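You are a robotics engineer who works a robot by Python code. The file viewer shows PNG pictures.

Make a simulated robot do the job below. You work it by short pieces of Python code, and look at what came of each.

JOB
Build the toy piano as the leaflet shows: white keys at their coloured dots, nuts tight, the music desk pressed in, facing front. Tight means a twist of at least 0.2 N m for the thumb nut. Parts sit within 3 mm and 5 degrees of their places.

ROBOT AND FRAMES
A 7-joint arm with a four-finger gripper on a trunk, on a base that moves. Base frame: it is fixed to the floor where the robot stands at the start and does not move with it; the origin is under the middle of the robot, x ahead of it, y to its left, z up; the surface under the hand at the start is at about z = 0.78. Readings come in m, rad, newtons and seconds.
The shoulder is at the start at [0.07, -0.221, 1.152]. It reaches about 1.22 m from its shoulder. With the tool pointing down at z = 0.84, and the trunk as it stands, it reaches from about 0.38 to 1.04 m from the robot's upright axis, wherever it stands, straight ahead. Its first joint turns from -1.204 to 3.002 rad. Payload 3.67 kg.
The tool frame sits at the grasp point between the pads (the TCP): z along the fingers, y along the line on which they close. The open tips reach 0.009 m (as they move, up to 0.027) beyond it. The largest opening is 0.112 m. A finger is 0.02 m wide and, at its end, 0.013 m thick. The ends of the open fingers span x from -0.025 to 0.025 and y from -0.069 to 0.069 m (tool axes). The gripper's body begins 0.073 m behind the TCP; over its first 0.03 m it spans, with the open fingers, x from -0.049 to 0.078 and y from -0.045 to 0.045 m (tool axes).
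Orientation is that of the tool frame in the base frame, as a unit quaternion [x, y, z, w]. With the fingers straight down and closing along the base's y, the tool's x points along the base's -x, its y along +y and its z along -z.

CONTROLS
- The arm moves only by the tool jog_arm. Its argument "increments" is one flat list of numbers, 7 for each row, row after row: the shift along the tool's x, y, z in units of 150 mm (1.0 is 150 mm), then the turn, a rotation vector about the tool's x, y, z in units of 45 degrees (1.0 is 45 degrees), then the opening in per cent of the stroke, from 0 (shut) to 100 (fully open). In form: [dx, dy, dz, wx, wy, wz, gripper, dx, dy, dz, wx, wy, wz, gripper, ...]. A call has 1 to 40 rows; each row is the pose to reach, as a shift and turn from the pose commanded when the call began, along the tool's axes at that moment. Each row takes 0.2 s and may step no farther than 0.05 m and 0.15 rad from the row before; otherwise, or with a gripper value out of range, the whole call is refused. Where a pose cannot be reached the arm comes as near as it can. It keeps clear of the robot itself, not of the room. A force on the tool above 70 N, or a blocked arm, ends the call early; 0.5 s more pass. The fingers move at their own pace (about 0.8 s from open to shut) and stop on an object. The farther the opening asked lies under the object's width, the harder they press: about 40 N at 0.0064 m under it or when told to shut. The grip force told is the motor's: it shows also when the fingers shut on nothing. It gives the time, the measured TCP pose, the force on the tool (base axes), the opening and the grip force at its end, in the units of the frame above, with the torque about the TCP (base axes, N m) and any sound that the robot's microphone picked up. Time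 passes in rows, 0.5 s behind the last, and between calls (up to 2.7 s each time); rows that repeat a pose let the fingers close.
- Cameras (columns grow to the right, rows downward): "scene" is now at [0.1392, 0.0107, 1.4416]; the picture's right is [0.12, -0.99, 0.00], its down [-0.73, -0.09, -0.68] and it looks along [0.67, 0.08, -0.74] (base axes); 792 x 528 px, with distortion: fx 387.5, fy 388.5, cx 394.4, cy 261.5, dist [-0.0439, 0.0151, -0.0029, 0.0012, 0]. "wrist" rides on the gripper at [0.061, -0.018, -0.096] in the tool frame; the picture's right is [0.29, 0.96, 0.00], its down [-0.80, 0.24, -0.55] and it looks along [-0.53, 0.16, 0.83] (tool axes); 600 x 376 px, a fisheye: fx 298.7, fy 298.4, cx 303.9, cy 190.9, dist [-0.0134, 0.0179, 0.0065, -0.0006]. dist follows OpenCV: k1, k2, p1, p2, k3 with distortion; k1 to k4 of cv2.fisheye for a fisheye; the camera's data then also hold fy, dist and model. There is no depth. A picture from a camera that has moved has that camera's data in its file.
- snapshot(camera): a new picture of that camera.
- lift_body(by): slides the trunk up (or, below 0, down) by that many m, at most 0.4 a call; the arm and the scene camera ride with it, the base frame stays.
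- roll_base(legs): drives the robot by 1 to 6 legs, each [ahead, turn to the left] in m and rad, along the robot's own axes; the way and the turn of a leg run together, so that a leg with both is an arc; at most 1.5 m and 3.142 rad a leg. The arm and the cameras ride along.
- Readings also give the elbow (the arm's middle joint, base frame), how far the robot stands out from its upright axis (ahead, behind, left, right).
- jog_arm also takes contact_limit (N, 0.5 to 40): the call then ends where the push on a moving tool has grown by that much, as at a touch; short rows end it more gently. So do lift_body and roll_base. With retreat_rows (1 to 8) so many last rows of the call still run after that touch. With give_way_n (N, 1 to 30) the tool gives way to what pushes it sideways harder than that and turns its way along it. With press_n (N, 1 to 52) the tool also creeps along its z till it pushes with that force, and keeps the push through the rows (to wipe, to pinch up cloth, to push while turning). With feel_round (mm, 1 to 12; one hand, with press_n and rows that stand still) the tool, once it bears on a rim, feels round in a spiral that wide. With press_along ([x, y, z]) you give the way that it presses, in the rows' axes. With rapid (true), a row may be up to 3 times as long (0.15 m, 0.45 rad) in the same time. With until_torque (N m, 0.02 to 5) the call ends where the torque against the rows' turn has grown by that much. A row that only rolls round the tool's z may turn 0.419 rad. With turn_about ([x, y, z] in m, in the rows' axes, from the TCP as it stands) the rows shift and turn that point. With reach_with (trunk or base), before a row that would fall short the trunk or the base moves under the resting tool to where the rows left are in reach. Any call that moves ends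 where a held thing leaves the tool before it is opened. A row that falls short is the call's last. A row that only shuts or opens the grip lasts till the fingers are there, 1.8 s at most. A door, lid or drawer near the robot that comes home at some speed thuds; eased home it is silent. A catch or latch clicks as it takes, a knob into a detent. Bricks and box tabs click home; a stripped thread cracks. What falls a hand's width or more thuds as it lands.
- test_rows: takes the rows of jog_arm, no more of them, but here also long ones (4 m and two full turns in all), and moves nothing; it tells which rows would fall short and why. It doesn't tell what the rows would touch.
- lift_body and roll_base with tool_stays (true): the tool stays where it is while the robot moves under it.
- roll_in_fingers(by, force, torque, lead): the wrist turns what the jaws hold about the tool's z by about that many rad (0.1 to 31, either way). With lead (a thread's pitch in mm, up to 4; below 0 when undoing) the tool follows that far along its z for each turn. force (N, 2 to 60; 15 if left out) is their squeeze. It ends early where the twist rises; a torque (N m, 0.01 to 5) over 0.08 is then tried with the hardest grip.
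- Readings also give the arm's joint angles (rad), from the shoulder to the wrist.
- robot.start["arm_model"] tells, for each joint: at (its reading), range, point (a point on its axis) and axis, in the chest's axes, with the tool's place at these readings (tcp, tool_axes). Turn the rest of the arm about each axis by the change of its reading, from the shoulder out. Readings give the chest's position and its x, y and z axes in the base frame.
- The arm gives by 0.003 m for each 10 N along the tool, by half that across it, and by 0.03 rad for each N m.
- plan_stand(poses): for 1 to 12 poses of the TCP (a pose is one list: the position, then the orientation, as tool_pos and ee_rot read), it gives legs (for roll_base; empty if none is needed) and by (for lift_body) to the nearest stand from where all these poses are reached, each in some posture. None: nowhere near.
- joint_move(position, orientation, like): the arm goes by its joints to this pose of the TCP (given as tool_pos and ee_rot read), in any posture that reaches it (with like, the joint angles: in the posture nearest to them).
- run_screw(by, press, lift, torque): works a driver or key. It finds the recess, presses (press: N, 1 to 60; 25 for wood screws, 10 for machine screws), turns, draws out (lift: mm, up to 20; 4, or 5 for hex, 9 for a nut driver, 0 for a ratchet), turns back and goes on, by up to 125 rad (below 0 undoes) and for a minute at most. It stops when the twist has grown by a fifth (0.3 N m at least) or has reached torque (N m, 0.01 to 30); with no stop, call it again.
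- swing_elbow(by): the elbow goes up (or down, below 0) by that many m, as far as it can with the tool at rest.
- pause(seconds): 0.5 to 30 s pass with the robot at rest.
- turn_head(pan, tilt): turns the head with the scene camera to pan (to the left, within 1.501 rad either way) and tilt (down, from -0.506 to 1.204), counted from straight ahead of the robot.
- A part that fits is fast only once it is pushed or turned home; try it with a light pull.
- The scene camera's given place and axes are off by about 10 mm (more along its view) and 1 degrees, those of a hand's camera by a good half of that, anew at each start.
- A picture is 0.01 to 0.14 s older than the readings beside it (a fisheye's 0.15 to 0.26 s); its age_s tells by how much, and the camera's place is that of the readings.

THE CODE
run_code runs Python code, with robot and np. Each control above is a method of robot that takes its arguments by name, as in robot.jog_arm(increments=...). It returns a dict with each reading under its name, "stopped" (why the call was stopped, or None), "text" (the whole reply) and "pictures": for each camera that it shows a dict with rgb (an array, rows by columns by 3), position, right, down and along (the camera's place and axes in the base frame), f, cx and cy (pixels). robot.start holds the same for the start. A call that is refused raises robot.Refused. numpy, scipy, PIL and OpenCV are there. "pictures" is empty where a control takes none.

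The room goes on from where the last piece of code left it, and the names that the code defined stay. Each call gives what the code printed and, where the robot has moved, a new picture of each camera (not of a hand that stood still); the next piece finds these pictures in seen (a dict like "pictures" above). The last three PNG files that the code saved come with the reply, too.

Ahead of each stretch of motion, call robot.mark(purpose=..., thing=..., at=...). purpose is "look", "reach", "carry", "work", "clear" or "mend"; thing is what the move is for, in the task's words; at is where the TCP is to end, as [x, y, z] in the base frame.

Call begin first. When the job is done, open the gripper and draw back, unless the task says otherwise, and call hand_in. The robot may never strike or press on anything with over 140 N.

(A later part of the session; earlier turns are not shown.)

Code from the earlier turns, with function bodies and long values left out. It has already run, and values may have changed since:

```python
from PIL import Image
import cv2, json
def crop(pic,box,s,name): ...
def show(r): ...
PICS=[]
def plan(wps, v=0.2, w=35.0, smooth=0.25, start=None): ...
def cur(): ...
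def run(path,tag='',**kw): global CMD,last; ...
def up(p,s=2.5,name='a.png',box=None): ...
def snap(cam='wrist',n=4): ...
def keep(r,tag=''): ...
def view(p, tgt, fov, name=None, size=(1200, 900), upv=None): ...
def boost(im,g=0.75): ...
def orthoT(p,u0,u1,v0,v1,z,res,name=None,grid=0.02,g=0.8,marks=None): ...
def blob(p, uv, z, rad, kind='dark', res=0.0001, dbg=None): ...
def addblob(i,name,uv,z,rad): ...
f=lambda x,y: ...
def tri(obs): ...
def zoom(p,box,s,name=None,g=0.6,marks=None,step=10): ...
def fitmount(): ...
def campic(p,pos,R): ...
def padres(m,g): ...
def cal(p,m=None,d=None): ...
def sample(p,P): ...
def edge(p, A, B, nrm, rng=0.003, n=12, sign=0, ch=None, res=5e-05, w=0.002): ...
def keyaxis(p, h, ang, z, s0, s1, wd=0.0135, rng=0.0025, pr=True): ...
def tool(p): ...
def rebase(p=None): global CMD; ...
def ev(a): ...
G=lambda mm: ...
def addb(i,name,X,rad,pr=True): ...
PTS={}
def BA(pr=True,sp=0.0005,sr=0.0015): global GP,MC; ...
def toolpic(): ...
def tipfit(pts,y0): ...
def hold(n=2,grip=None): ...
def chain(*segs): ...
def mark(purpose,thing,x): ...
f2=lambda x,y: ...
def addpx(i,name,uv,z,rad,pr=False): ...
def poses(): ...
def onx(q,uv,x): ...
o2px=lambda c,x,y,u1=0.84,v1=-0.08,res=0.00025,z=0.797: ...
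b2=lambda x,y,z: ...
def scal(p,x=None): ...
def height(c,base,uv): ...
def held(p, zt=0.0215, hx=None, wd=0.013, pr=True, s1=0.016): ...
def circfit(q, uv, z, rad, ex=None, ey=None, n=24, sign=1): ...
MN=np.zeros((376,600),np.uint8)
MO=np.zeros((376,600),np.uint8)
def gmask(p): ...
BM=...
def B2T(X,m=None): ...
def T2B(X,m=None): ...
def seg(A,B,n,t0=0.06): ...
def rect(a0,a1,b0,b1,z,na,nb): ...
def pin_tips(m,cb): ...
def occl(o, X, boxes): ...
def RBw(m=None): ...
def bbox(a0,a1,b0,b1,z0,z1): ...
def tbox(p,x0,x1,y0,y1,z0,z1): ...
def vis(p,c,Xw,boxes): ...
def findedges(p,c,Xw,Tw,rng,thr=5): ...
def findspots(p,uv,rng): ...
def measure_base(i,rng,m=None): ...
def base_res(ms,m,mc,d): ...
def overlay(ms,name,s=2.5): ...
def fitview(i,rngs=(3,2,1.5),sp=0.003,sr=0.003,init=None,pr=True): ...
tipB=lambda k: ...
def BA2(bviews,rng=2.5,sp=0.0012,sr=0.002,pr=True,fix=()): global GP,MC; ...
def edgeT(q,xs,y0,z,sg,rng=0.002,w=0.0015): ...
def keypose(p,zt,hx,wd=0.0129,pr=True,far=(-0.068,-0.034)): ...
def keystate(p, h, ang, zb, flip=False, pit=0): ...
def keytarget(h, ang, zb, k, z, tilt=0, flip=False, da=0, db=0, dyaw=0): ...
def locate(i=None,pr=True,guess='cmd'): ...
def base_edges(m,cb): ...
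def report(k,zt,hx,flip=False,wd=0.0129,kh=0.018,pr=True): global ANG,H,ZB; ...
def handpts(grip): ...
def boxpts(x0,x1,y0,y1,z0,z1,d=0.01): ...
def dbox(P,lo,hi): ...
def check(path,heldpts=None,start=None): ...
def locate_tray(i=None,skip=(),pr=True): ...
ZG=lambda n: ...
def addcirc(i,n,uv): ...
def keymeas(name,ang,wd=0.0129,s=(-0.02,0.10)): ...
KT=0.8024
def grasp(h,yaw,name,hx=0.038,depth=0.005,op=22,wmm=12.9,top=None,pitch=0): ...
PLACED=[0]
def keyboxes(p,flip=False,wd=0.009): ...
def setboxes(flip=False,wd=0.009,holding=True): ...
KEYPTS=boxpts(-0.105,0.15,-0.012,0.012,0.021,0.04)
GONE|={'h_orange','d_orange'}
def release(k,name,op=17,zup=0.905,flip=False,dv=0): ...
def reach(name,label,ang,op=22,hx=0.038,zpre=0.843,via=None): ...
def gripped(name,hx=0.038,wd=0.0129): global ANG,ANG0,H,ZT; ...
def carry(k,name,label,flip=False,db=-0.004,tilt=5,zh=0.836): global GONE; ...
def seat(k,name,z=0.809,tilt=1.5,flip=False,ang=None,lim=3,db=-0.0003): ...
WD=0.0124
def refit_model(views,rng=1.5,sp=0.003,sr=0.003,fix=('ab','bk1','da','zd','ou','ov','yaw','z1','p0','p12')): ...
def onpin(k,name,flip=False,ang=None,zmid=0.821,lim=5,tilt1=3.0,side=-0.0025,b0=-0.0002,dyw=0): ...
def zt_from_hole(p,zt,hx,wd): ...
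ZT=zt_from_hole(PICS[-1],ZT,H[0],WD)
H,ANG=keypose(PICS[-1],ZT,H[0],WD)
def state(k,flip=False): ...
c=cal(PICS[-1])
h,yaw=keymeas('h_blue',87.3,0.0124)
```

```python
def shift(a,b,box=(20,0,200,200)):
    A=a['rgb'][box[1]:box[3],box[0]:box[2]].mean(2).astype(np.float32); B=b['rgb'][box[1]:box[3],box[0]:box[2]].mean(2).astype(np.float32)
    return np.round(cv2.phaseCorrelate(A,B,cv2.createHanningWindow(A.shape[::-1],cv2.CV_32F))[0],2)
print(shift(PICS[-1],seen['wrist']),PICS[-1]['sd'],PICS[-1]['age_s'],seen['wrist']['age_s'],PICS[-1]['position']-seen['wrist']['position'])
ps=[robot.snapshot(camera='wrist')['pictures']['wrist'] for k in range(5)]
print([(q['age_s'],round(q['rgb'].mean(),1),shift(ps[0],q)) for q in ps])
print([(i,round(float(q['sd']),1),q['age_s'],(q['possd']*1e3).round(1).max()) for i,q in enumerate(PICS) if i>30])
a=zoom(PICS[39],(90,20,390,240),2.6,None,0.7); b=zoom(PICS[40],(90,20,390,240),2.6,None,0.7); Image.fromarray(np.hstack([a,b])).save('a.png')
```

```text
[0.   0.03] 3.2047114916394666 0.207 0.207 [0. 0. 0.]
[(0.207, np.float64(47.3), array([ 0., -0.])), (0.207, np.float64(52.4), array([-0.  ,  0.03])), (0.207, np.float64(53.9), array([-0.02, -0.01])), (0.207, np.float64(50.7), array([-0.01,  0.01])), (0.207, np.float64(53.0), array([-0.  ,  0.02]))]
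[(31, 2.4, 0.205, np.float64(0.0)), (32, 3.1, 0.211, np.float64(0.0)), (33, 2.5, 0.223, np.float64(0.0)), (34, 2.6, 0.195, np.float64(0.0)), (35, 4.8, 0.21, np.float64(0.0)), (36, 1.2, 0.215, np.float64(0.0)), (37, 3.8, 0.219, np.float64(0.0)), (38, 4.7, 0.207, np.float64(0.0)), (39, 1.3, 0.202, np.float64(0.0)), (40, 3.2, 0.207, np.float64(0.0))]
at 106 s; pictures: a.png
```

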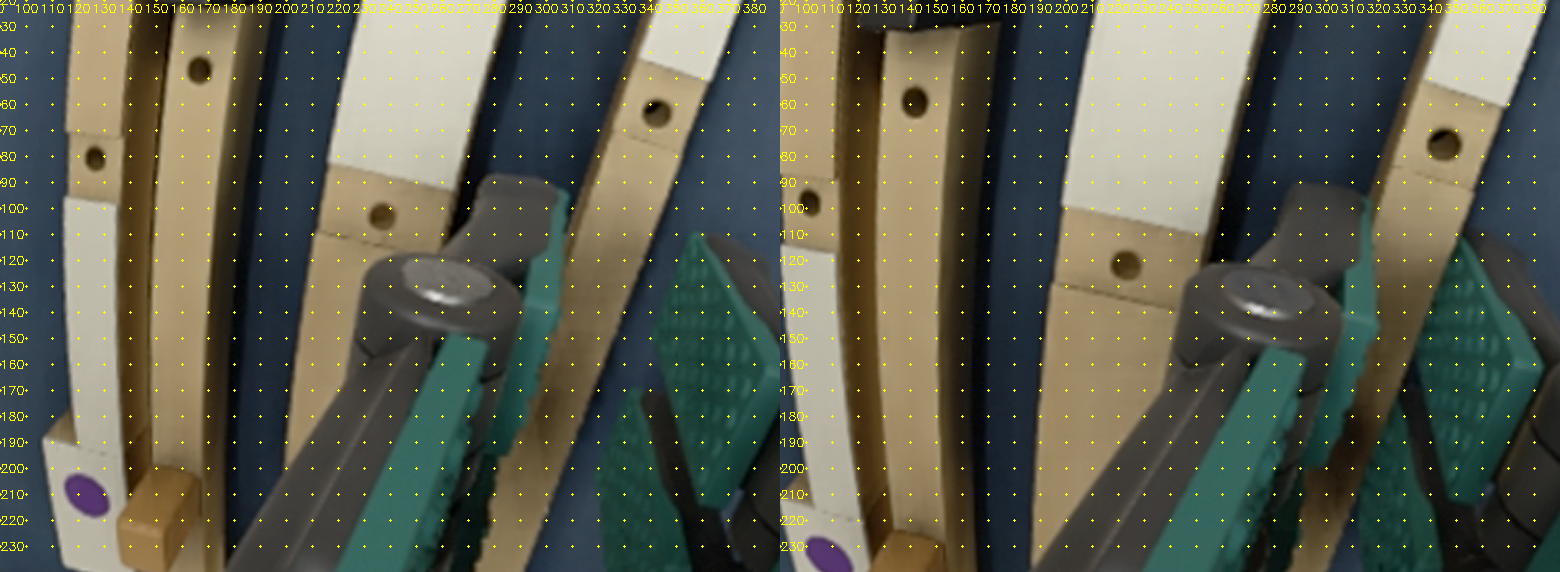

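```python
_plan=plan
def plan(wps,v=0.2,w=35.,smooth=0.25,start=None,ease=True):
    out=_plan(wps,v,w,smooth,start); prev=out[-2] if len(out)>1 else (cur() if start is None else np.array(start))
    d=out[-1]-prev
    if ease and (np.linalg.norm(d[:3])>0.0012 or np.abs(d[3:6]).max()>0.6):
        mid=out[-1].copy(); mid[:6]-=0.07*d[:6]; out=np.vstack([out[:-1],mid,out[-1]])
    return out
rebase(); x=cur(); GONE|={'h_blue','d_blue'}
pth=plan([[x[0],x[1],0.872,x[3]-1,0,0,None,0.12],[0.69,0.12,0.94,62,0,0,None],[0.70,-0.08,0.95,22,0,0,None]],v=0.2,w=38,ease=False)
check(pth,KEYPTS); mark('carry','blue white key',pth[-1]); run(pth,'blue mid')
last=robot.swing_elbow(by=0.14); show(last); print(last['text'])
```

```text
rows 13 clearance mm: {'held-rodL': (29, 13.0)}
stopped: None | t 109.2 | T [ 0.7003 -0.0817  0.9485] | F [0.0, -0.5, -1.2] M [0.01, 0.01, 0.02] | w 0.0121 32.2
  q [2.119, 0.974, 0.963, 2.192, 1.738, 1.283, -2.164] elbowT [ 0.568 -0.528  1.299] []
  # 41 cam-derived T [ 0.6998 -0.079   0.9495] [21.76  0.23 -0.34] | minus cmd mm [-0.2  1.  -0.5] read-cmd [ 0.3 -1.7 -1.5]
stopped: None | t 110.6 | T [ 0.6991 -0.0803  0.9493] | F [-0.6, -0.7, -0.3] M [0.02, -0.03, -0.01] | w 0.0121 31.9
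  q [2.44, 0.745, 0.531, 2.192, 1.923, 0.963, -2.258] elbowT [ 0.544 -0.457  1.431] []
time_s: 110.6
tool_pos: [0.6931, 0.1216, 0.9493]
ee_rot: [-0.329, 0.944, 0.003, 0.002]
force: [-0.6, -0.7, -0.3]
moment: [0.02, -0.03, -0.01]
gripper_width: 0.0121
gripper_force: 31.9
joint angles: [2.44, 0.745, 0.531, 2.192, 1.923, 0.963, -2.258]
elbow: [0.651, -0.2838, 1.4309]
trunk travel left (down, up): [-0.6, 0.24]
robot x, y, heading: [0.0612, 0.018, 0.54]
stands out: [0.658, 0.28, 0.3, 0.655]
chest position: [0.0625, 0.0184, 1.1519]
chest axes: [[0.8561, 0.5168, 0.0], [-0.5168, 0.8561, -0.0004], [-0.0002, 0.0003, 1.0]]
head pan, tilt: [-0.852, 0.7]
at 111 s; pictures: scene, wrist
```

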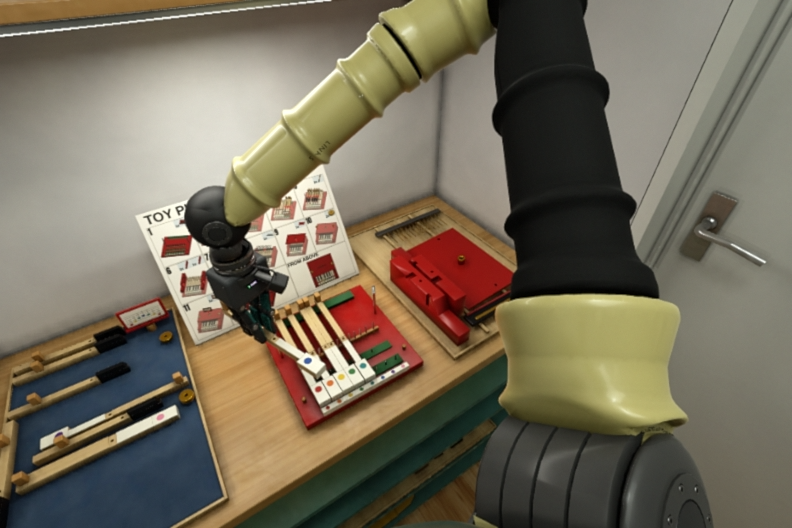

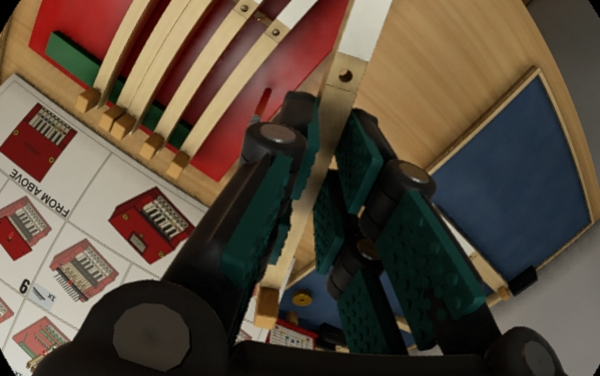

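```python
BM['ou']+=0.002; BM['ov']+=0.0016; BM['yaw']-=np.radians(0.06)
def hover(k,label,flip=False,db=-0.004,tilt=5,zh=0.836,pre=[]):
    tg=keytarget(H,ANG,ZT+0.018,k,zh,tilt=tilt,flip=flip,db=db)
    pth=plan(pre+[[tg[0],tg[1]+0.004,0.925,tg[3],0.4*tg[4],0,None],tg+[None,0.08]],v=0.2,w=38)
    check(pth,KEYPTS); mark('carry',label,pth[-1]); run(pth,label+' hover'); setboxes(flip,WD/2+0.0025)
hover(9,'blue white key',pre=[[0.705,-0.16,0.945,8,0,0,None]]); ms=report(9,ZT,H[0],wd=WD); print(last['stands out'])
```

```text
rows 11 clearance mm: {'hand-rodL': (34, 2.1), 'held-rodL': (21, 2.1)}
stopped: None | t 113.0 | T [ 0.7088 -0.2578  0.874 ] | F [-0.5, 0.2, -0.5] M [0.0, 0.01, -0.01] | w 0.0121 32.2
  q [2.611, 1.03, 0.155, 2.229, 1.62, 0.916, -1.986] elbowT [ 0.465 -0.582  1.365] []
  # 42 cam-derived T [ 0.7091 -0.2571  0.8734] [-2.44  4.87 -0.26] | minus cmd mm [ 0.7  0.7 -2.2] read-cmd [ 0.4 -0.1 -1.6]
located: inliers 71/74 tips 10 mad 0.10 true [ 0.7093 -0.2573  0.8751] [-2.35  4.89 -0.28] d [ 0.2 -0.3  1.7] [ 0.01 -0.02  0.09] true-cmd [ 0.9  0.4 -0.5]
hole [37.85  0.06 19.48] r 2.49 edges +6.48 -5.95 far 6.25 (sd 0.65) yaw in hand 0.13
>> hole off pin mm [ 0.78 -3.34] z 0.8356 yaw -0.18 pitch 4.89  front pin off -3.06
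[0.607, 0.28, 0.3, 0.764]
at 113 s; pictures: scene, wrist
```

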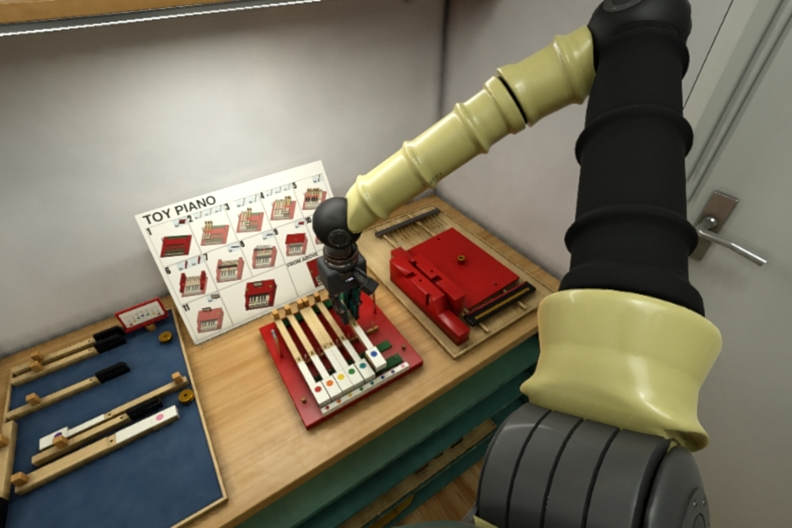

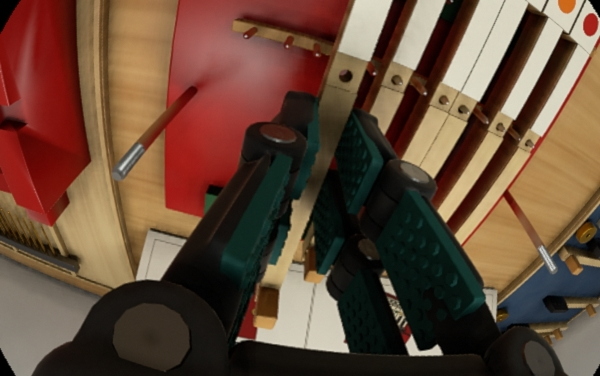

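```python
ms=onpin(9,'blue white key',b0=-0.0004,side=-0.003)
a_,b_,z_,y_=state(9)
if not last['stopped'] and abs(a_)<0.0013 and abs(b_+0.0006)<0.001 and z_<0.823:
    ms=seat(9,'blue white key',z=0.8125,tilt=3.0,lim=6,db=-0.0006)
crop(snap('scene'),(250,280,430,430),5,'b.png')
```

```text
stopped: None | t 114.8 | T [ 0.7078 -0.2547  0.8576] | F [-1.3, 2.3, 0.0] M [0.04, 0.09, -0.09] | w 0.0121 31.8
  q [2.559, 1.023, 0.173, 2.21, 1.639, 0.901, -2.004] elbowT [ 0.474 -0.578  1.362] []
  # 43 cam-derived T [ 0.7083 -0.253   0.8566] [-2.21  3.1  -0.64] | minus cmd mm [-1.7  1.6 -2.8] read-cmd [-2.2 -0.1 -1.8]
located: inliers 75/84 tips 12 mad 0.10 true [ 0.7083 -0.2552  0.8563] [-2.54  3.51 -0.12] d [ 0.1 -2.2 -0.2] [-0.54 -0.39 -0.36] true-cmd [-1.7 -0.6 -3.1]
hole [37.84  0.11 19.48] r 2.49 edges +6.43 -5.95 far 6.30 (sd 0.15) yaw in hand 0.07
>> hole off pin mm [-1.18 -1.17] z 0.8176 yaw -0.31 pitch 3.51  front pin off -0.67
stopped: None | t 115.5 | T [ 0.7103 -0.2544  0.8523] | F [-0.8, 0.1, -1.5] M [0.02, 0.01, -0.01] | w 0.0121 31.7
  q [2.538, 1.012, 0.182, 2.203, 1.639, 0.897, -2.002] elbowT [ 0.486 -0.575  1.361] []
  # 44 cam-derived T [ 0.7117 -0.2524  0.8533] [-2.24  2.81  0.04] | minus cmd mm [2.1 2.2 2.4] read-cmd [0.7 0.2 1.4]
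located: inliers 75/80 tips 11 mad 0.11 true [ 0.7104 -0.2551  0.8529] [-2.13  2.85 -0.22] d [-1.4 -2.7 -0.4] [ 0.26 -0.05  0.12] true-cmd [ 0.8 -0.5  2. ]
hole [37.86  0.11 19.48] r 2.49 edges +6.45 -5.95 far 6.30 (sd 0.12) yaw in hand 0.09
>> hole off pin mm [ 0.4  -1.17] z 0.8146 yaw 0.08 pitch 2.85  front pin off -1.30
at 116 s; pictures: scene, wrist, b.png
```

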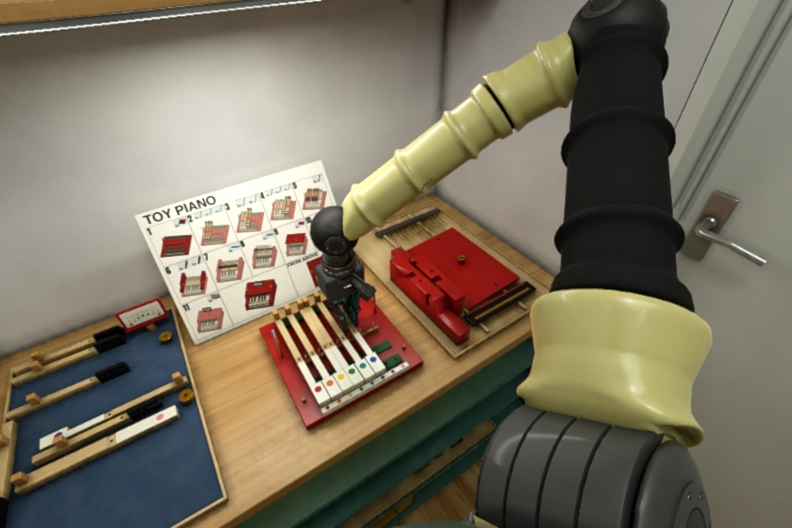

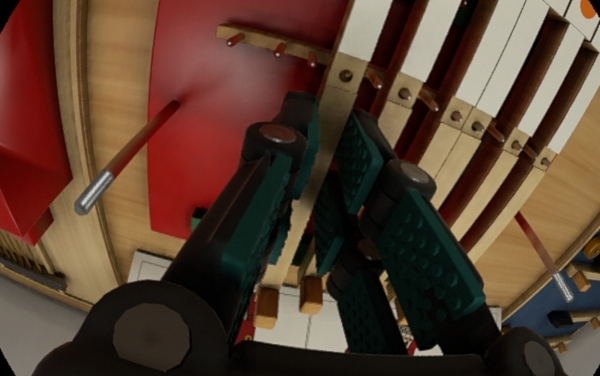

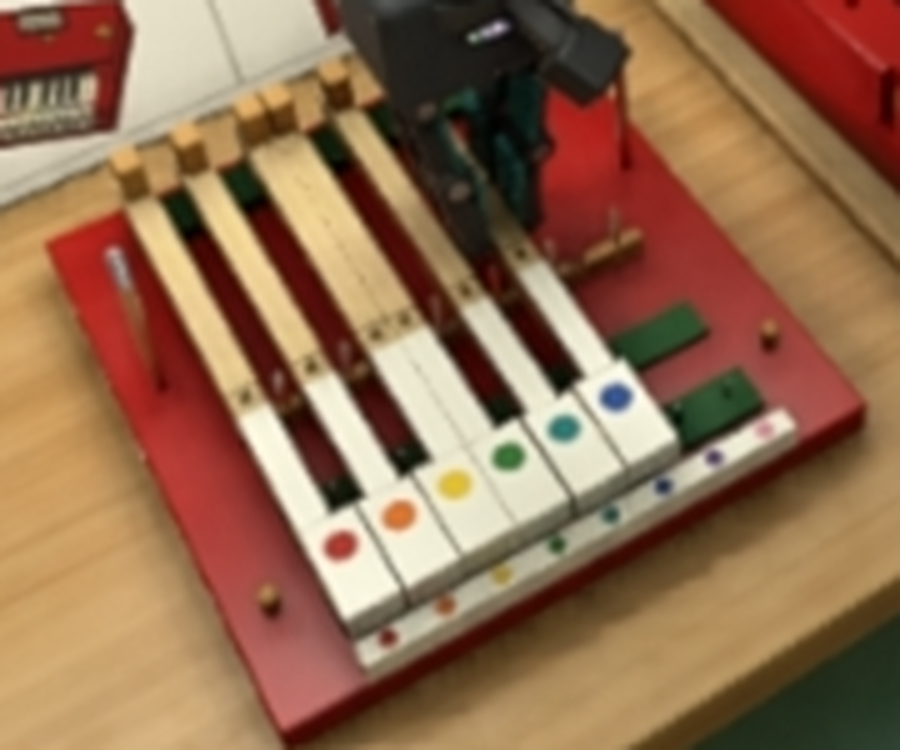

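```python
def release(k,name,op=17,zup=0.905,flip=False,dv=0,down=0,dl=0):
    rebase(); x=cur(); segs=[]
    if down:
        x[2]-=down; x[1]+=dl; segs.append(([list(x)],dict(v=0.02,smooth=0.05)))
    pth=chain(*segs,('grip',G(op),1),([[x[0],x[1],x[2]+0.02,None,None,None,G(op)],[x[0],x[1]+dv,zup,None,None,None,G(op)]],dict(v=0.12,smooth=0.15)))
    mark('clear',name,pth[-1]); run(pth,name+' done'); PLACED.append(k); setboxes(flip,holding=False); ms=locate()
    c=cal(PICS[-1]); orthoT(c,0.55 if flip else 0.6,0.84,-0.36,-0.08,0.8246,0.00025,'a.png',0.02); crop(snap('scene'),(250,270,430,435),5,'b.png')
release(9,'blue white key',op=16,down=0.0025,dl=0.0004)
```

```text
stopped: None | t 117.7 | T [ 0.71   -0.2526  0.9049] | F [0.7, -0.6, -0.6] M [-0.01, 0.02, 0.0] | w 0.0157 0.1
  q [2.658, 1.023, 0.175, 2.217, 1.726, 0.979, -2.053] elbowT [ 0.456 -0.582  1.377] []
  # 45 cam-derived T [ 0.7087 -0.2529  0.9041] [-2.14  2.78 -0.14] | minus cmd mm [-1.7  1.8 -0.9] read-cmd [-0.4  2.1 -0.1]
located: inliers 88/95 tips 12 mad 0.10 true [ 0.7097 -0.2548  0.904 ] [-2.1   2.85 -0.22] d [ 1.  -1.9 -0.1] [ 0.08 -0.07  0.04] true-cmd [-0.7 -0.1 -1. ]
at 118 s; pictures: scene, wrist, a.png, b.png
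```

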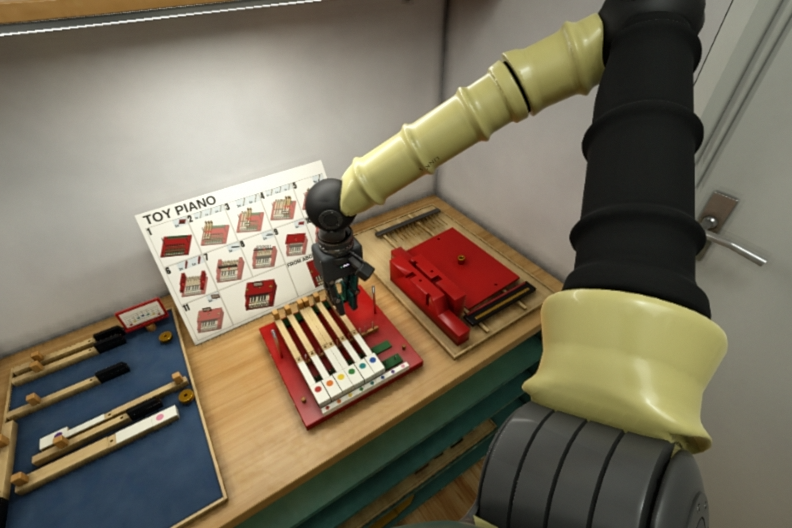

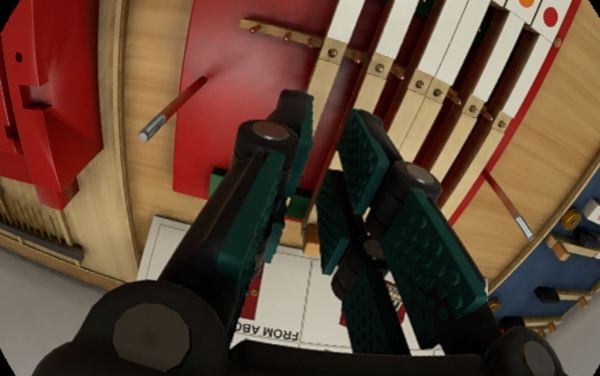

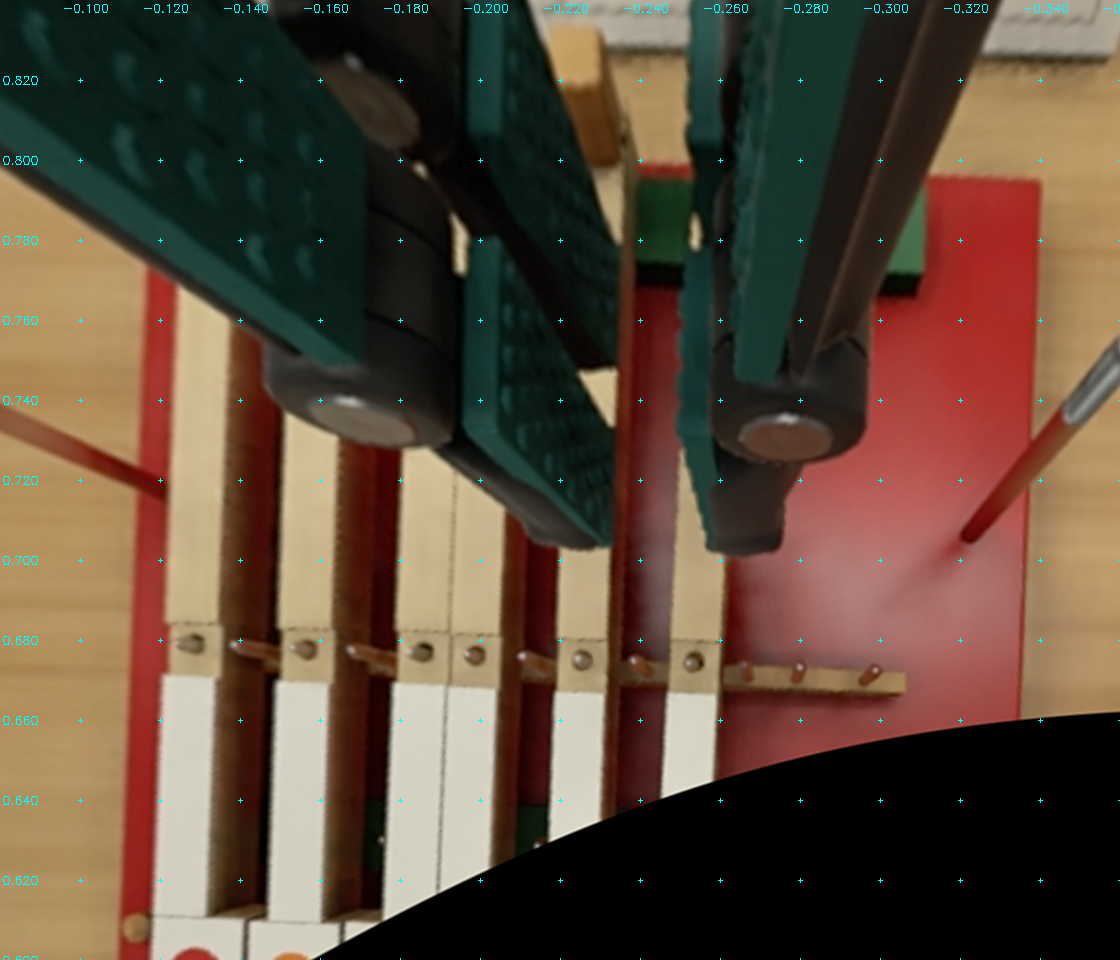

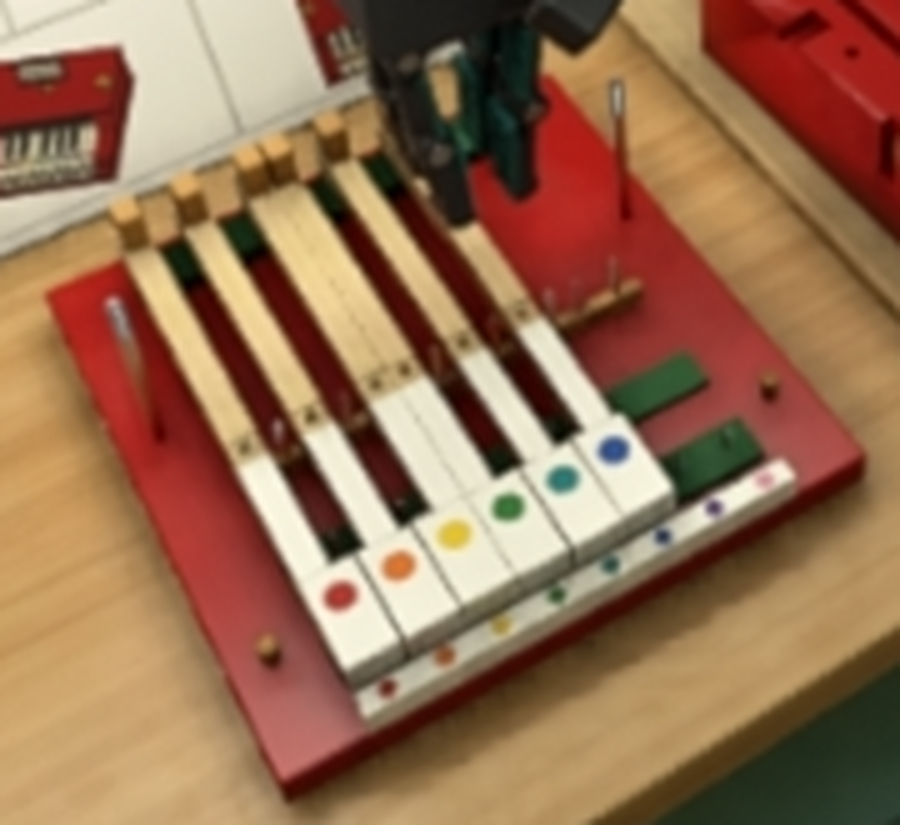

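```python
rebase(); x=cur()
pth=plan([[0.72,-0.22,0.935,-12,0,0,G(20)],[0.75,-0.06,0.935,-55,0,0,G(21)],[0.7827,0.106,0.89,-91.3,0,0,G(21)],[0.7827,0.106,0.857,-91.3,0,0,G(21),0.1]],v=0.2,w=38)
check(pth); mark('reach','purple white key, at its free rear end',pth[-1]); run(pth,'purple rear'); locate_tray()
c=cal(PICS[-1]); orthoT(c,0.70,0.85,0.04,0.20,0.8024,0.00017,'a.png',0.01,0.6);
```

```text
rows 16 clearance mm: {'hand-rodL': (22, 6.9)}
stopped: None | t 121.3 | T [0.7827 0.1083 0.8571] | F [-0.3, -0.1, 0.1] M [-0.02, -0.01, -0.01] | w 0.0207 0.0
  q [2.22, 0.201, 0.485, 1.82, 2.283, 0.689, -0.401] elbowT [ 0.626 -0.175  1.436] []
  # 46 cam-derived T [0.7824 0.1087 0.8575] [-91.32   0.33   0.03] | minus cmd mm [-0.3  2.7  0.5] read-cmd [-0.   2.3  0.1]
too few landmarks ['d_pink']
at 121 s; pictures: scene, wrist, a.png
```

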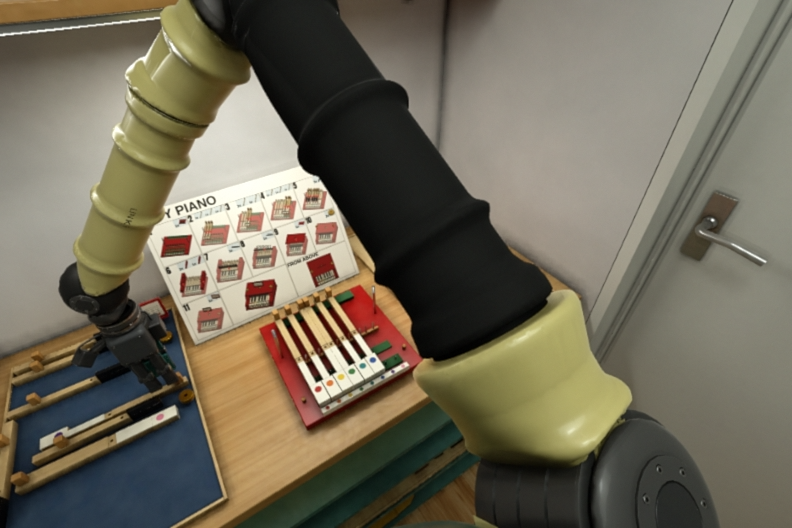

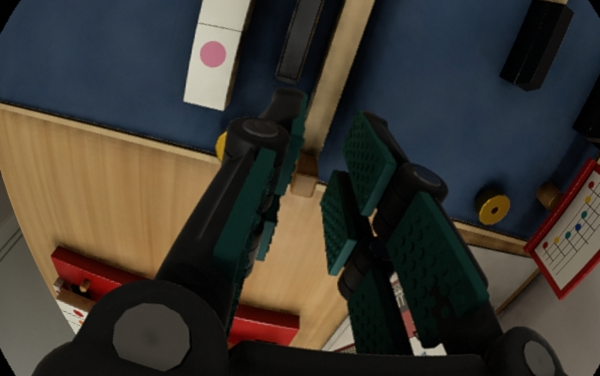

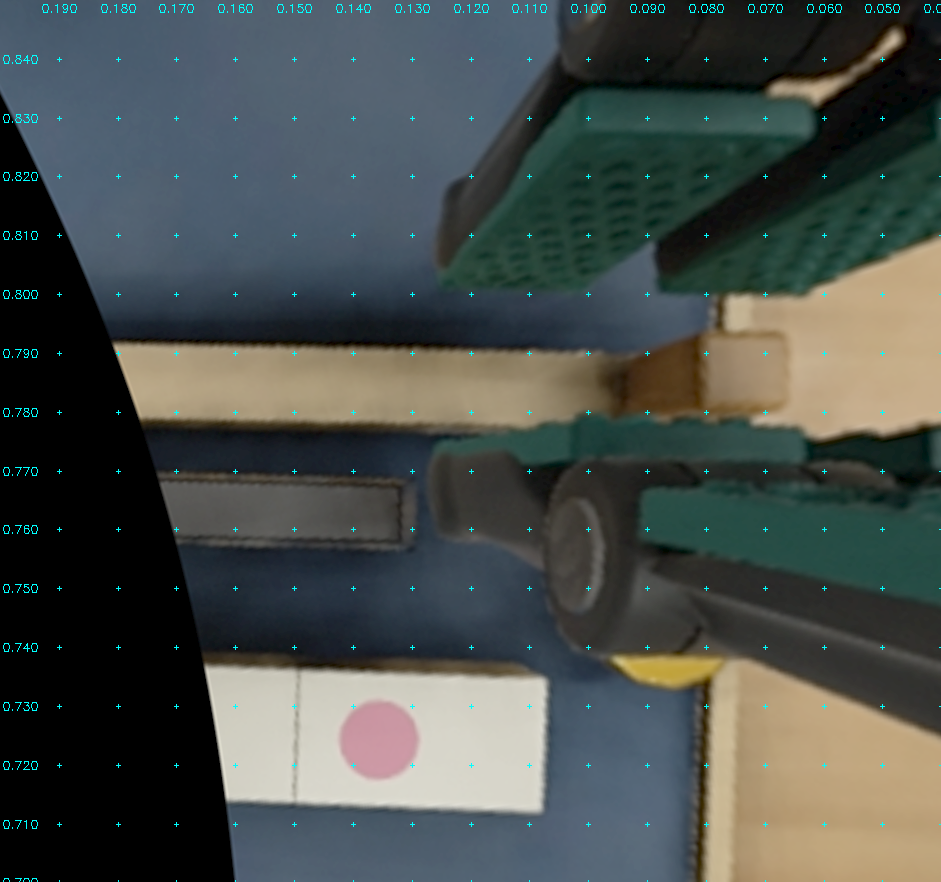

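```python
rebase(); x=cur(); u0=0.7838; z0=KT-0.005+0.0272
pth=chain(([[u0,0.1015,0.845,-91.3,0,0,G(21)],[u0,0.101,z0,-91.3,0,0,G(21)]],dict(v=0.07,smooth=0.12,ease=False)),('grip',G(7),2),
 ([[u0+0.007,None,z0+0.002,None,None,None,None],[u0+0.015,None,z0+0.0003,None,None,None,None]],dict(v=0.04,smooth=0.12,ease=False)),('grip',G(20),1),
 ([[u0+0.015+0.0017,0.176,z0+0.001,None,None,None,G(20)]],dict(v=0.1,smooth=0.15)))
mark('reach','purple white key, drawn clear of the black key beside it',pth[-1]); run(pth,'purple pre'); PTS['h_purple2']=PTS['h_purple']+[0.015,0,0]; GONE|={'h_purple','h_purple2'}
locate_tray(); c=cal(PICS[-1]); orthoT(c,0.72,0.87,0.08,0.26,0.8024,0.00018,'a.png',0.01,0.6);
```

```text
stopped: None | t 125.8 | T [0.8003 0.1735 0.8249] | F [-0.2, -0.1, -0.7] M [0.01, -0.01, 0.0] | w 0.0203 0.0
  q [2.121, 0.112, 0.529, 1.677, 2.318, 0.707, -0.398] elbowT [ 0.644 -0.119  1.393] []
  # 47 cam-derived T [0.8009 0.1737 0.8239] [-91.25  -0.16   0.22] | minus cmd mm [ 0.4 -2.3 -1.7] read-cmd [-0.2 -2.5 -0.7]
tray: {'d_pink': 0.3, 'h_b1': 1.2, 'h_pink': 0.6, 'h_b2': 0.5} true [0.8005 0.1732 0.8253] [-91.29  -0.16   0.22] d [-0.4 -0.5  1.4] true-cmd [ 0.  -2.8 -0.3]
at 126 s; pictures: scene, wrist, a.png
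```

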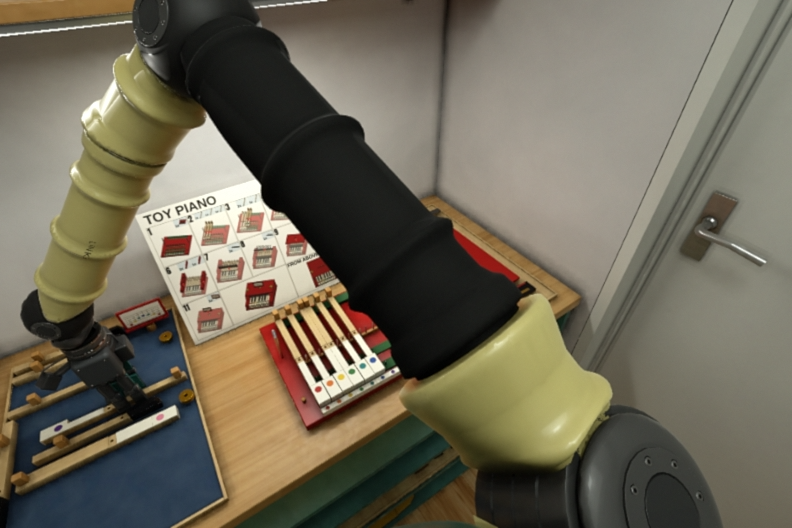

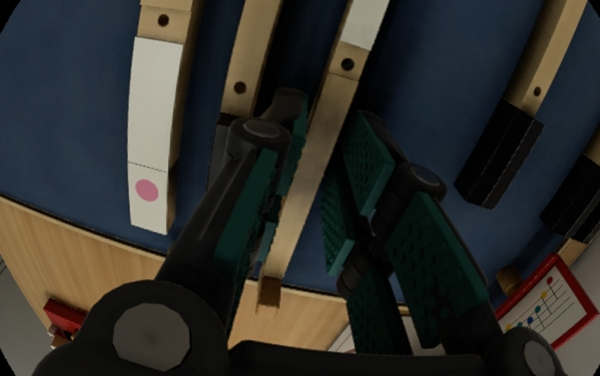

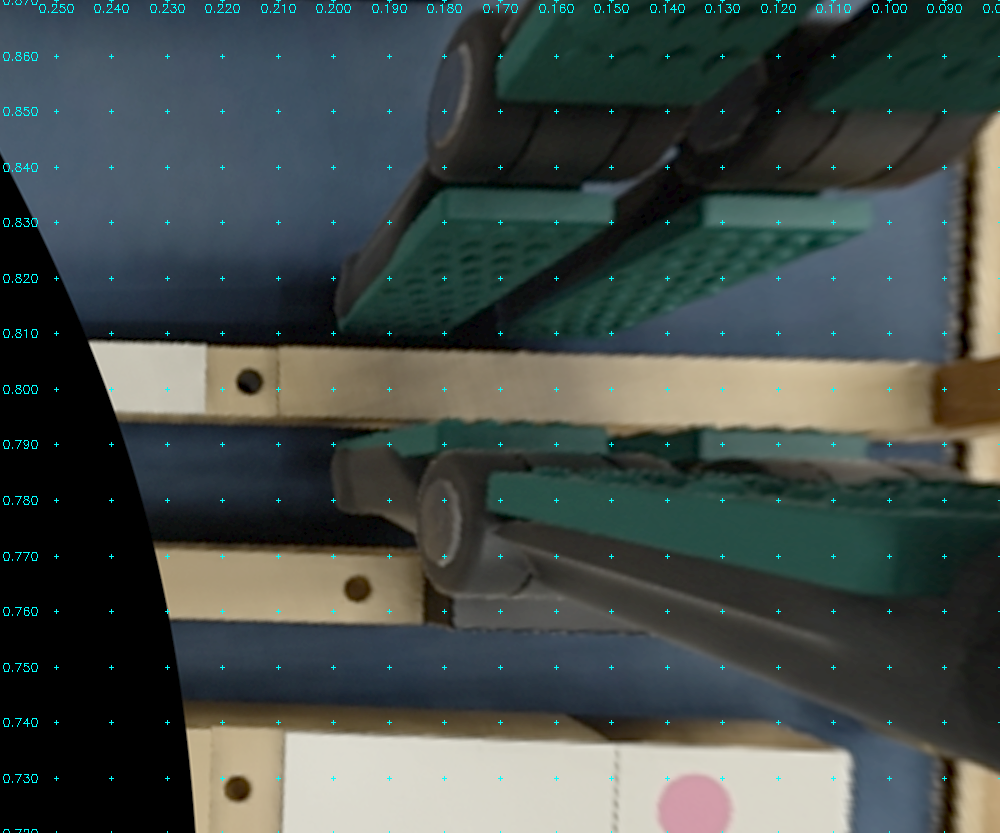

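```python
rebase(); pth=hold(2,G(3.4)); mark('reach','purple white key',pth[-1]); run(pth,'purple grip')
ok=gripped('h_purple2',hx=0.042,wd=WD); z2=zt_from_hole(PICS[-1],ZT,H[0],WD); print('zt by hole',z2)
if ok:
    ZT=(ZT+z2)/2; H,ANG=keypose(PICS[-1],ZT,H[0],WD); ANG0=ANG
    carry(11,'h_purple2','purple white key',db=-0.004); setboxes(False); ms=report(11,ZT,H[0],wd=WD); print(last['stands out']); overlay(ms,'a.png',2)
```

```text
stopped: None | t 126.8 | T [0.8006 0.1735 0.8247] | F [1.1, -0.3, 0.6] M [0.01, 0.03, 0.0] | w 0.0123 31.7
  q [2.119, 0.112, 0.529, 1.677, 2.318, 0.707, -0.398] elbowT [ 0.644 -0.119  1.393] ['mean force: [-0.14, 0.24, -0.64]']
  # 48 cam-derived T [0.8011 0.1736 0.8237] [-91.26  -0.2    0.22] | minus cmd mm [ 0.6  0.4 -1.6] read-cmd [ 0.1  0.2 -0.6]
tray: {'d_pink': 0.2, 'h_b1': 1.3, 'h_pink': 0.6, 'h_b2': 0.5} true [0.8009 0.1733 0.8248] [-91.29  -0.21   0.23] d [-0.2 -0.3  1.1] true-cmd [ 0.4  0.1 -0.5]
zt 0.0224 depth 4.8
hole [41.6   0.02 23.4 ] r 2.45 edges +6.35 -6.10 far 6.20 (sd 0.04) yaw in hand 0.09
zt by hole 0.022805042675308203
hole [41.57  0.06 23.6 ] r 2.46 edges +6.40 -6.05 far 6.20 (sd 0.04) yaw in hand 0.12
rows 23 clearance mm: {'hand-rodL': (30, 14.0), 'hand-rodR': (25, 19.1), 'held-rodL': (18, 13.8), 'held-rodR': (28, 19.1)}
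stopped: None | t 131.5 | T [ 0.7105 -0.2845  0.8795] | F [0.1, -0.3, -0.9] M [0.01, -0.03, -0.01] | w 0.0123 32.1
  q [2.67, 1.121, 0.126, 2.217, 1.602, 0.993, -2.058] elbowT [ 0.44  -0.612  1.342] []
  # 49 cam-derived T [ 0.7123 -0.2844  0.8794] [-1.98  4.88 -0.01] | minus cmd mm [ 1.7  0.8 -0.7] read-cmd [-0.2  0.7 -0.6]
located: inliers 40/47 tips 6 mad 0.13 true [ 0.7108 -0.2865  0.881 ] [-2.01  4.75  0.05] d [-1.5 -2.1  1.6] [-0.06  0.14 -0.03] true-cmd [ 0.2 -1.3  0.9]
hole [41.53  0.06 23.6 ] r 2.48 edges +6.45 -5.95 far 6.15 (sd 0.65) yaw in hand 0.18
>> hole off pin mm [ 0.06 -5.41] z 0.8371 yaw 0.12 pitch 4.75  front pin off -5.60
[0.602, 0.28, 0.3, 0.786]
at 132 s; pictures: scene, wrist, a.png
```

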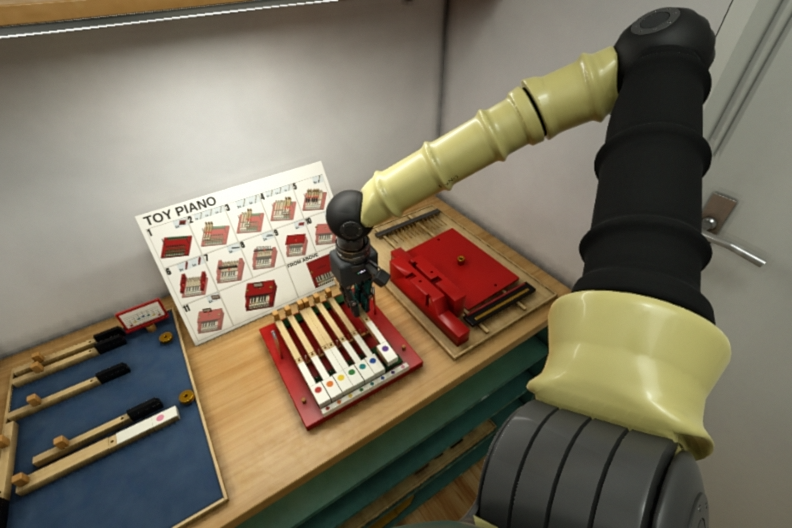

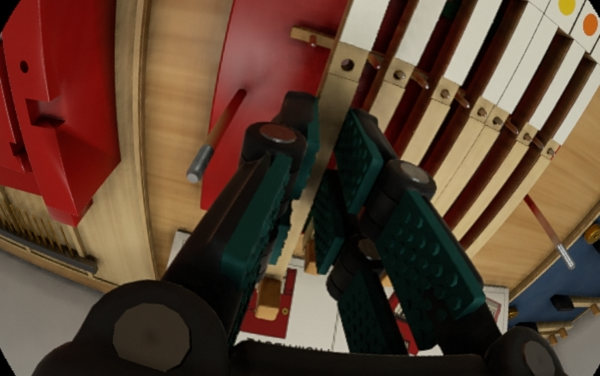

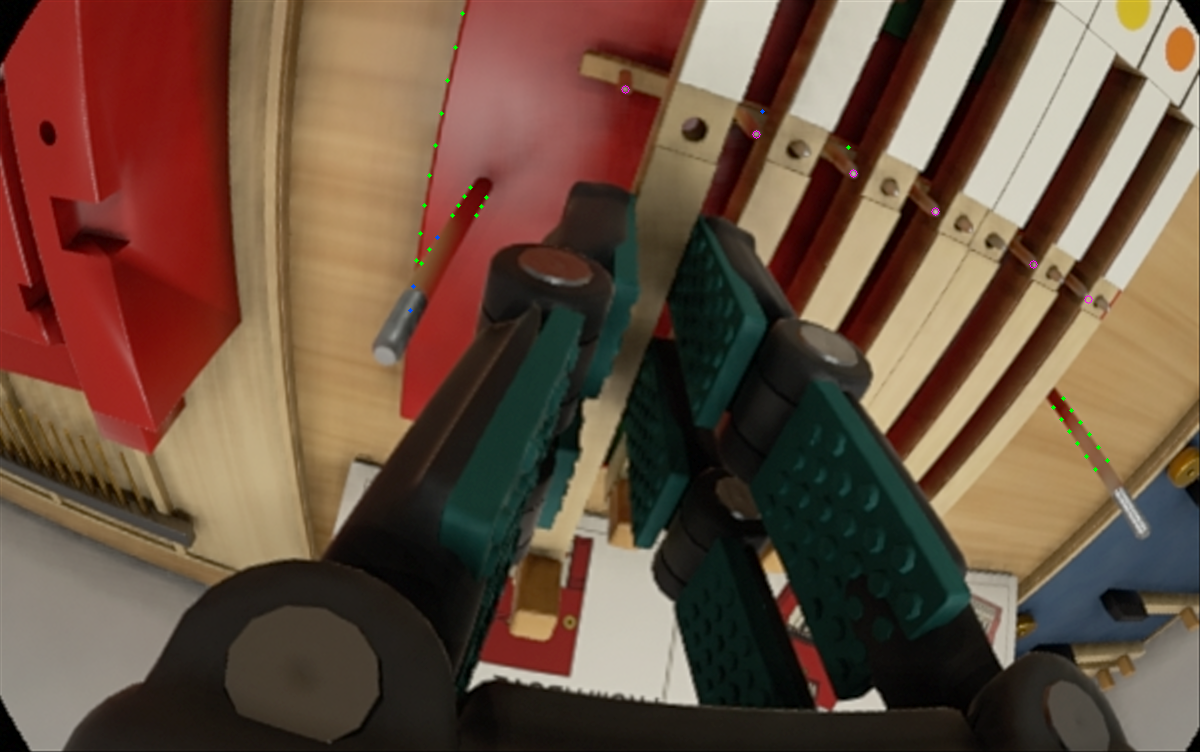

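```python
ms=onpin(11,'purple white key',b0=-0.0003,side=-0.003)
a_,b_,z_,y_=state(11)
if not last['stopped'] and abs(a_)<0.0014 and abs(b_+0.0006)<0.001 and z_<0.8235:
    ms=seat(11,'purple white key',z=0.8100,tilt=2.0,lim=6,db=-0.0005)
crop(snap('scene'),(250,280,430,430),5,'b.png')
```

```text
stopped: None | t 133.2 | T [ 0.7137 -0.2808  0.862 ] | F [-0.4, -1.1, -0.1] M [-0.02, -0.01, 0.03] | w 0.0123 32.5
  q [2.602, 1.101, 0.157, 2.196, 1.618, 0.969, -2.054] elbowT [ 0.456 -0.605  1.344] []
  # 50 cam-derived T [ 0.7128 -0.2791  0.8622] [-2.38  3.25 -0.29] | minus cmd mm [ 0.6  2.9 -1.5] read-cmd [ 1.5  1.1 -1.7]
located: inliers 58/63 tips 9 mad 0.11 true [ 0.7129 -0.281   0.8611] [-1.87  3.34  0.03] d [ 0.1 -1.9 -1.1] [-0.32 -0.07  0.5 ] true-cmd [ 0.6  0.9 -2.6]
hole [41.53  0.08 23.6 ] r 2.46 edges +6.40 -6.00 far 6.25 (sd 0.77) yaw in hand 0.09
>> hole off pin mm [0.87 0.12] z 0.8182 yaw 0.35 pitch 3.34  front pin off -0.44
stopped: None | t 134.4 | T [ 0.7126 -0.2813  0.8522] | F [-0.4, -0.3, -1.1] M [-0.01, -0.02, 0.05] | w 0.0123 32.3
  q [2.573, 1.096, 0.166, 2.182, 1.632, 0.963, -2.068] elbowT [ 0.462 -0.601  1.339] []
  # 51 cam-derived T [ 0.7125 -0.2794  0.8536] [-2.38  2.07 -0.31] | minus cmd mm [-0.8  2.2  1.6] read-cmd [-0.8  0.3  0.2]
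located: inliers 51/57 tips 8 mad 0.10 true [ 0.7132 -0.2823  0.8524] [-2.37  2.06 -0.35] d [ 0.7 -2.9 -1.2] [0.04 0.01 0.01] true-cmd [-0.1 -0.7  0.4]
hole [41.55  0.14 23.6 ] r 2.51 edges +6.40 -6.00 far 6.20 (sd 0.07) yaw in hand 0.12
>> hole off pin mm [ 0.31 -0.52] z 0.8103 yaw -0.19 pitch 2.06  front pin off -0.22
at 134 s; pictures: scene, wrist, b.png
```

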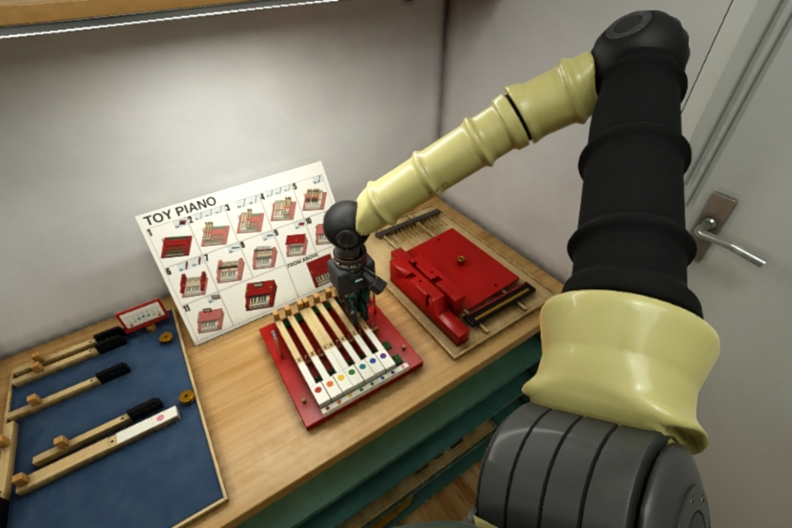

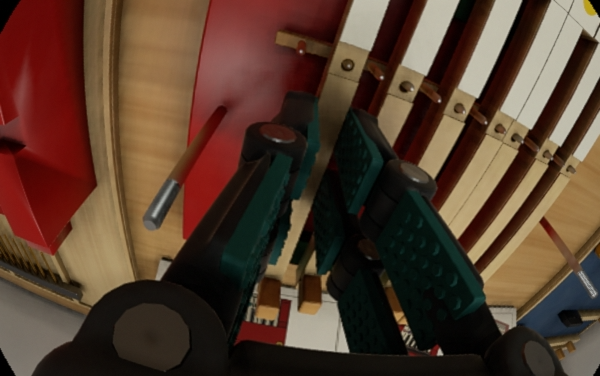

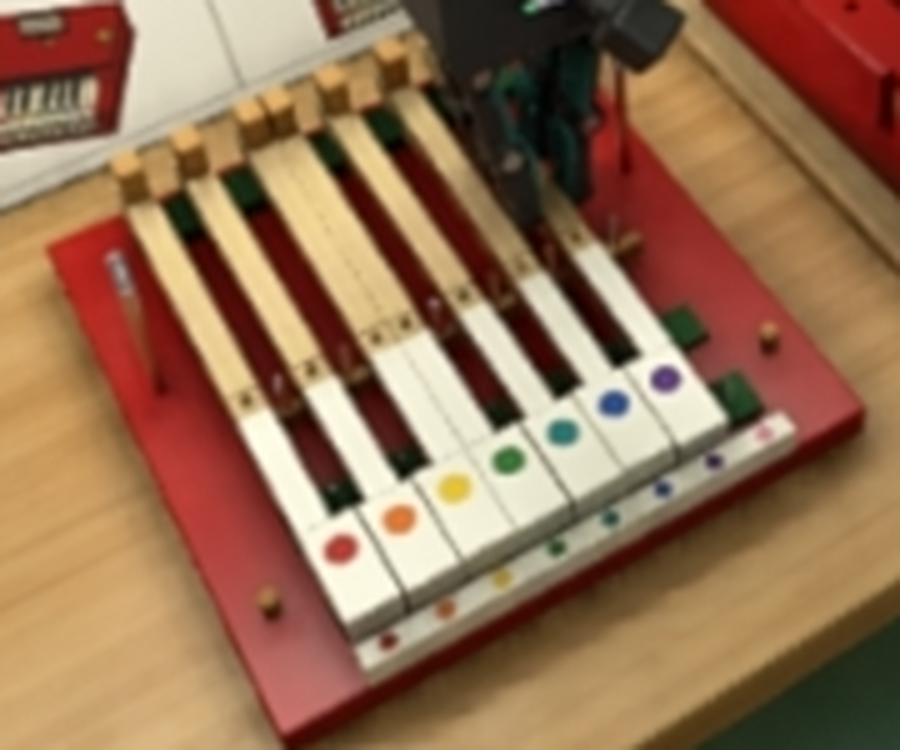

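```python
release(11,'purple white key',op=16.3)
def gmask(p): return (MO if p['w']>0.1 else (MN if p['w']<0.024 else cv2.dilate(MN,np.ones((9,int(2*(p['w']-0.021)*1500+1)),np.uint8))))>0
reach('h_pink','pink white key',-92,op=30,hx=0.034,zpre=0.843,via=[[0.715,-0.26,0.935,-10,0,0,G(24)],[0.715,-0.05,0.935,-55,0,0,G(30)]])
h,yaw=keymeas('h_pink',-92,0.0228)
c=cal(PICS[-1]); orthoT(c,0.66,0.81,0.08,0.26,0.8024,0.00018,'c.png',0.01,0.6);
```

```text
stopped: None | t 136.2 | T [ 0.7135 -0.2789  0.906 ] | F [0.5, 0.5, 0.1] M [0.01, 0.02, -0.04] | w 0.0158 0.1
  q [2.698, 1.107, 0.154, 2.194, 1.714, 1.047, -2.112] elbowT [ 0.436 -0.611  1.352] []
  # 52 cam-derived T [ 0.7133 -0.2796  0.9056] [-2.25  2.32 -0.32] | minus cmd mm [0.1 2.7 0.6] read-cmd [0.2 3.4 1. ]
located: inliers 58/62 tips 9 mad 0.10 true [ 0.7128 -0.2819  0.9024] [-2.28  2.16 -0.6 ] d [-0.5 -2.3 -3.2] [ 0.29  0.15 -0.02] true-cmd [-0.4  0.4 -2.6]
rows 18 clearance mm: {'hand-rodL': (22, 7.2), 'hand-rodR': (24, 0.0)}
stopped: None | t 140.0 | T [0.7267 0.1855 0.8424] | F [-0.1, 0.1, -1.3] M [-0.01, -0.04, -0.02] | w 0.0296 0.1
  q [2.185, 0.093, 0.574, 1.833, 2.243, 0.681, -0.211] elbowT [ 0.624 -0.111  1.427] []
  # 53 cam-derived T [0.7262 0.1851 0.8418] [-92.01   0.6    0.36] | minus cmd mm [ 0.2  1.8 -1.2] read-cmd [ 0.7  2.2 -0.6]
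too few landmarks ['h_b2']
h_pink hole [0.7262 0.218  0.8011] r 2.47 moved [-1.   0.7 -0. ] half width 11.19 res 0.03 tool yaw wanted -92.17
at 140 s; pictures: scene, wrist, a.png, b.png, c.png
```

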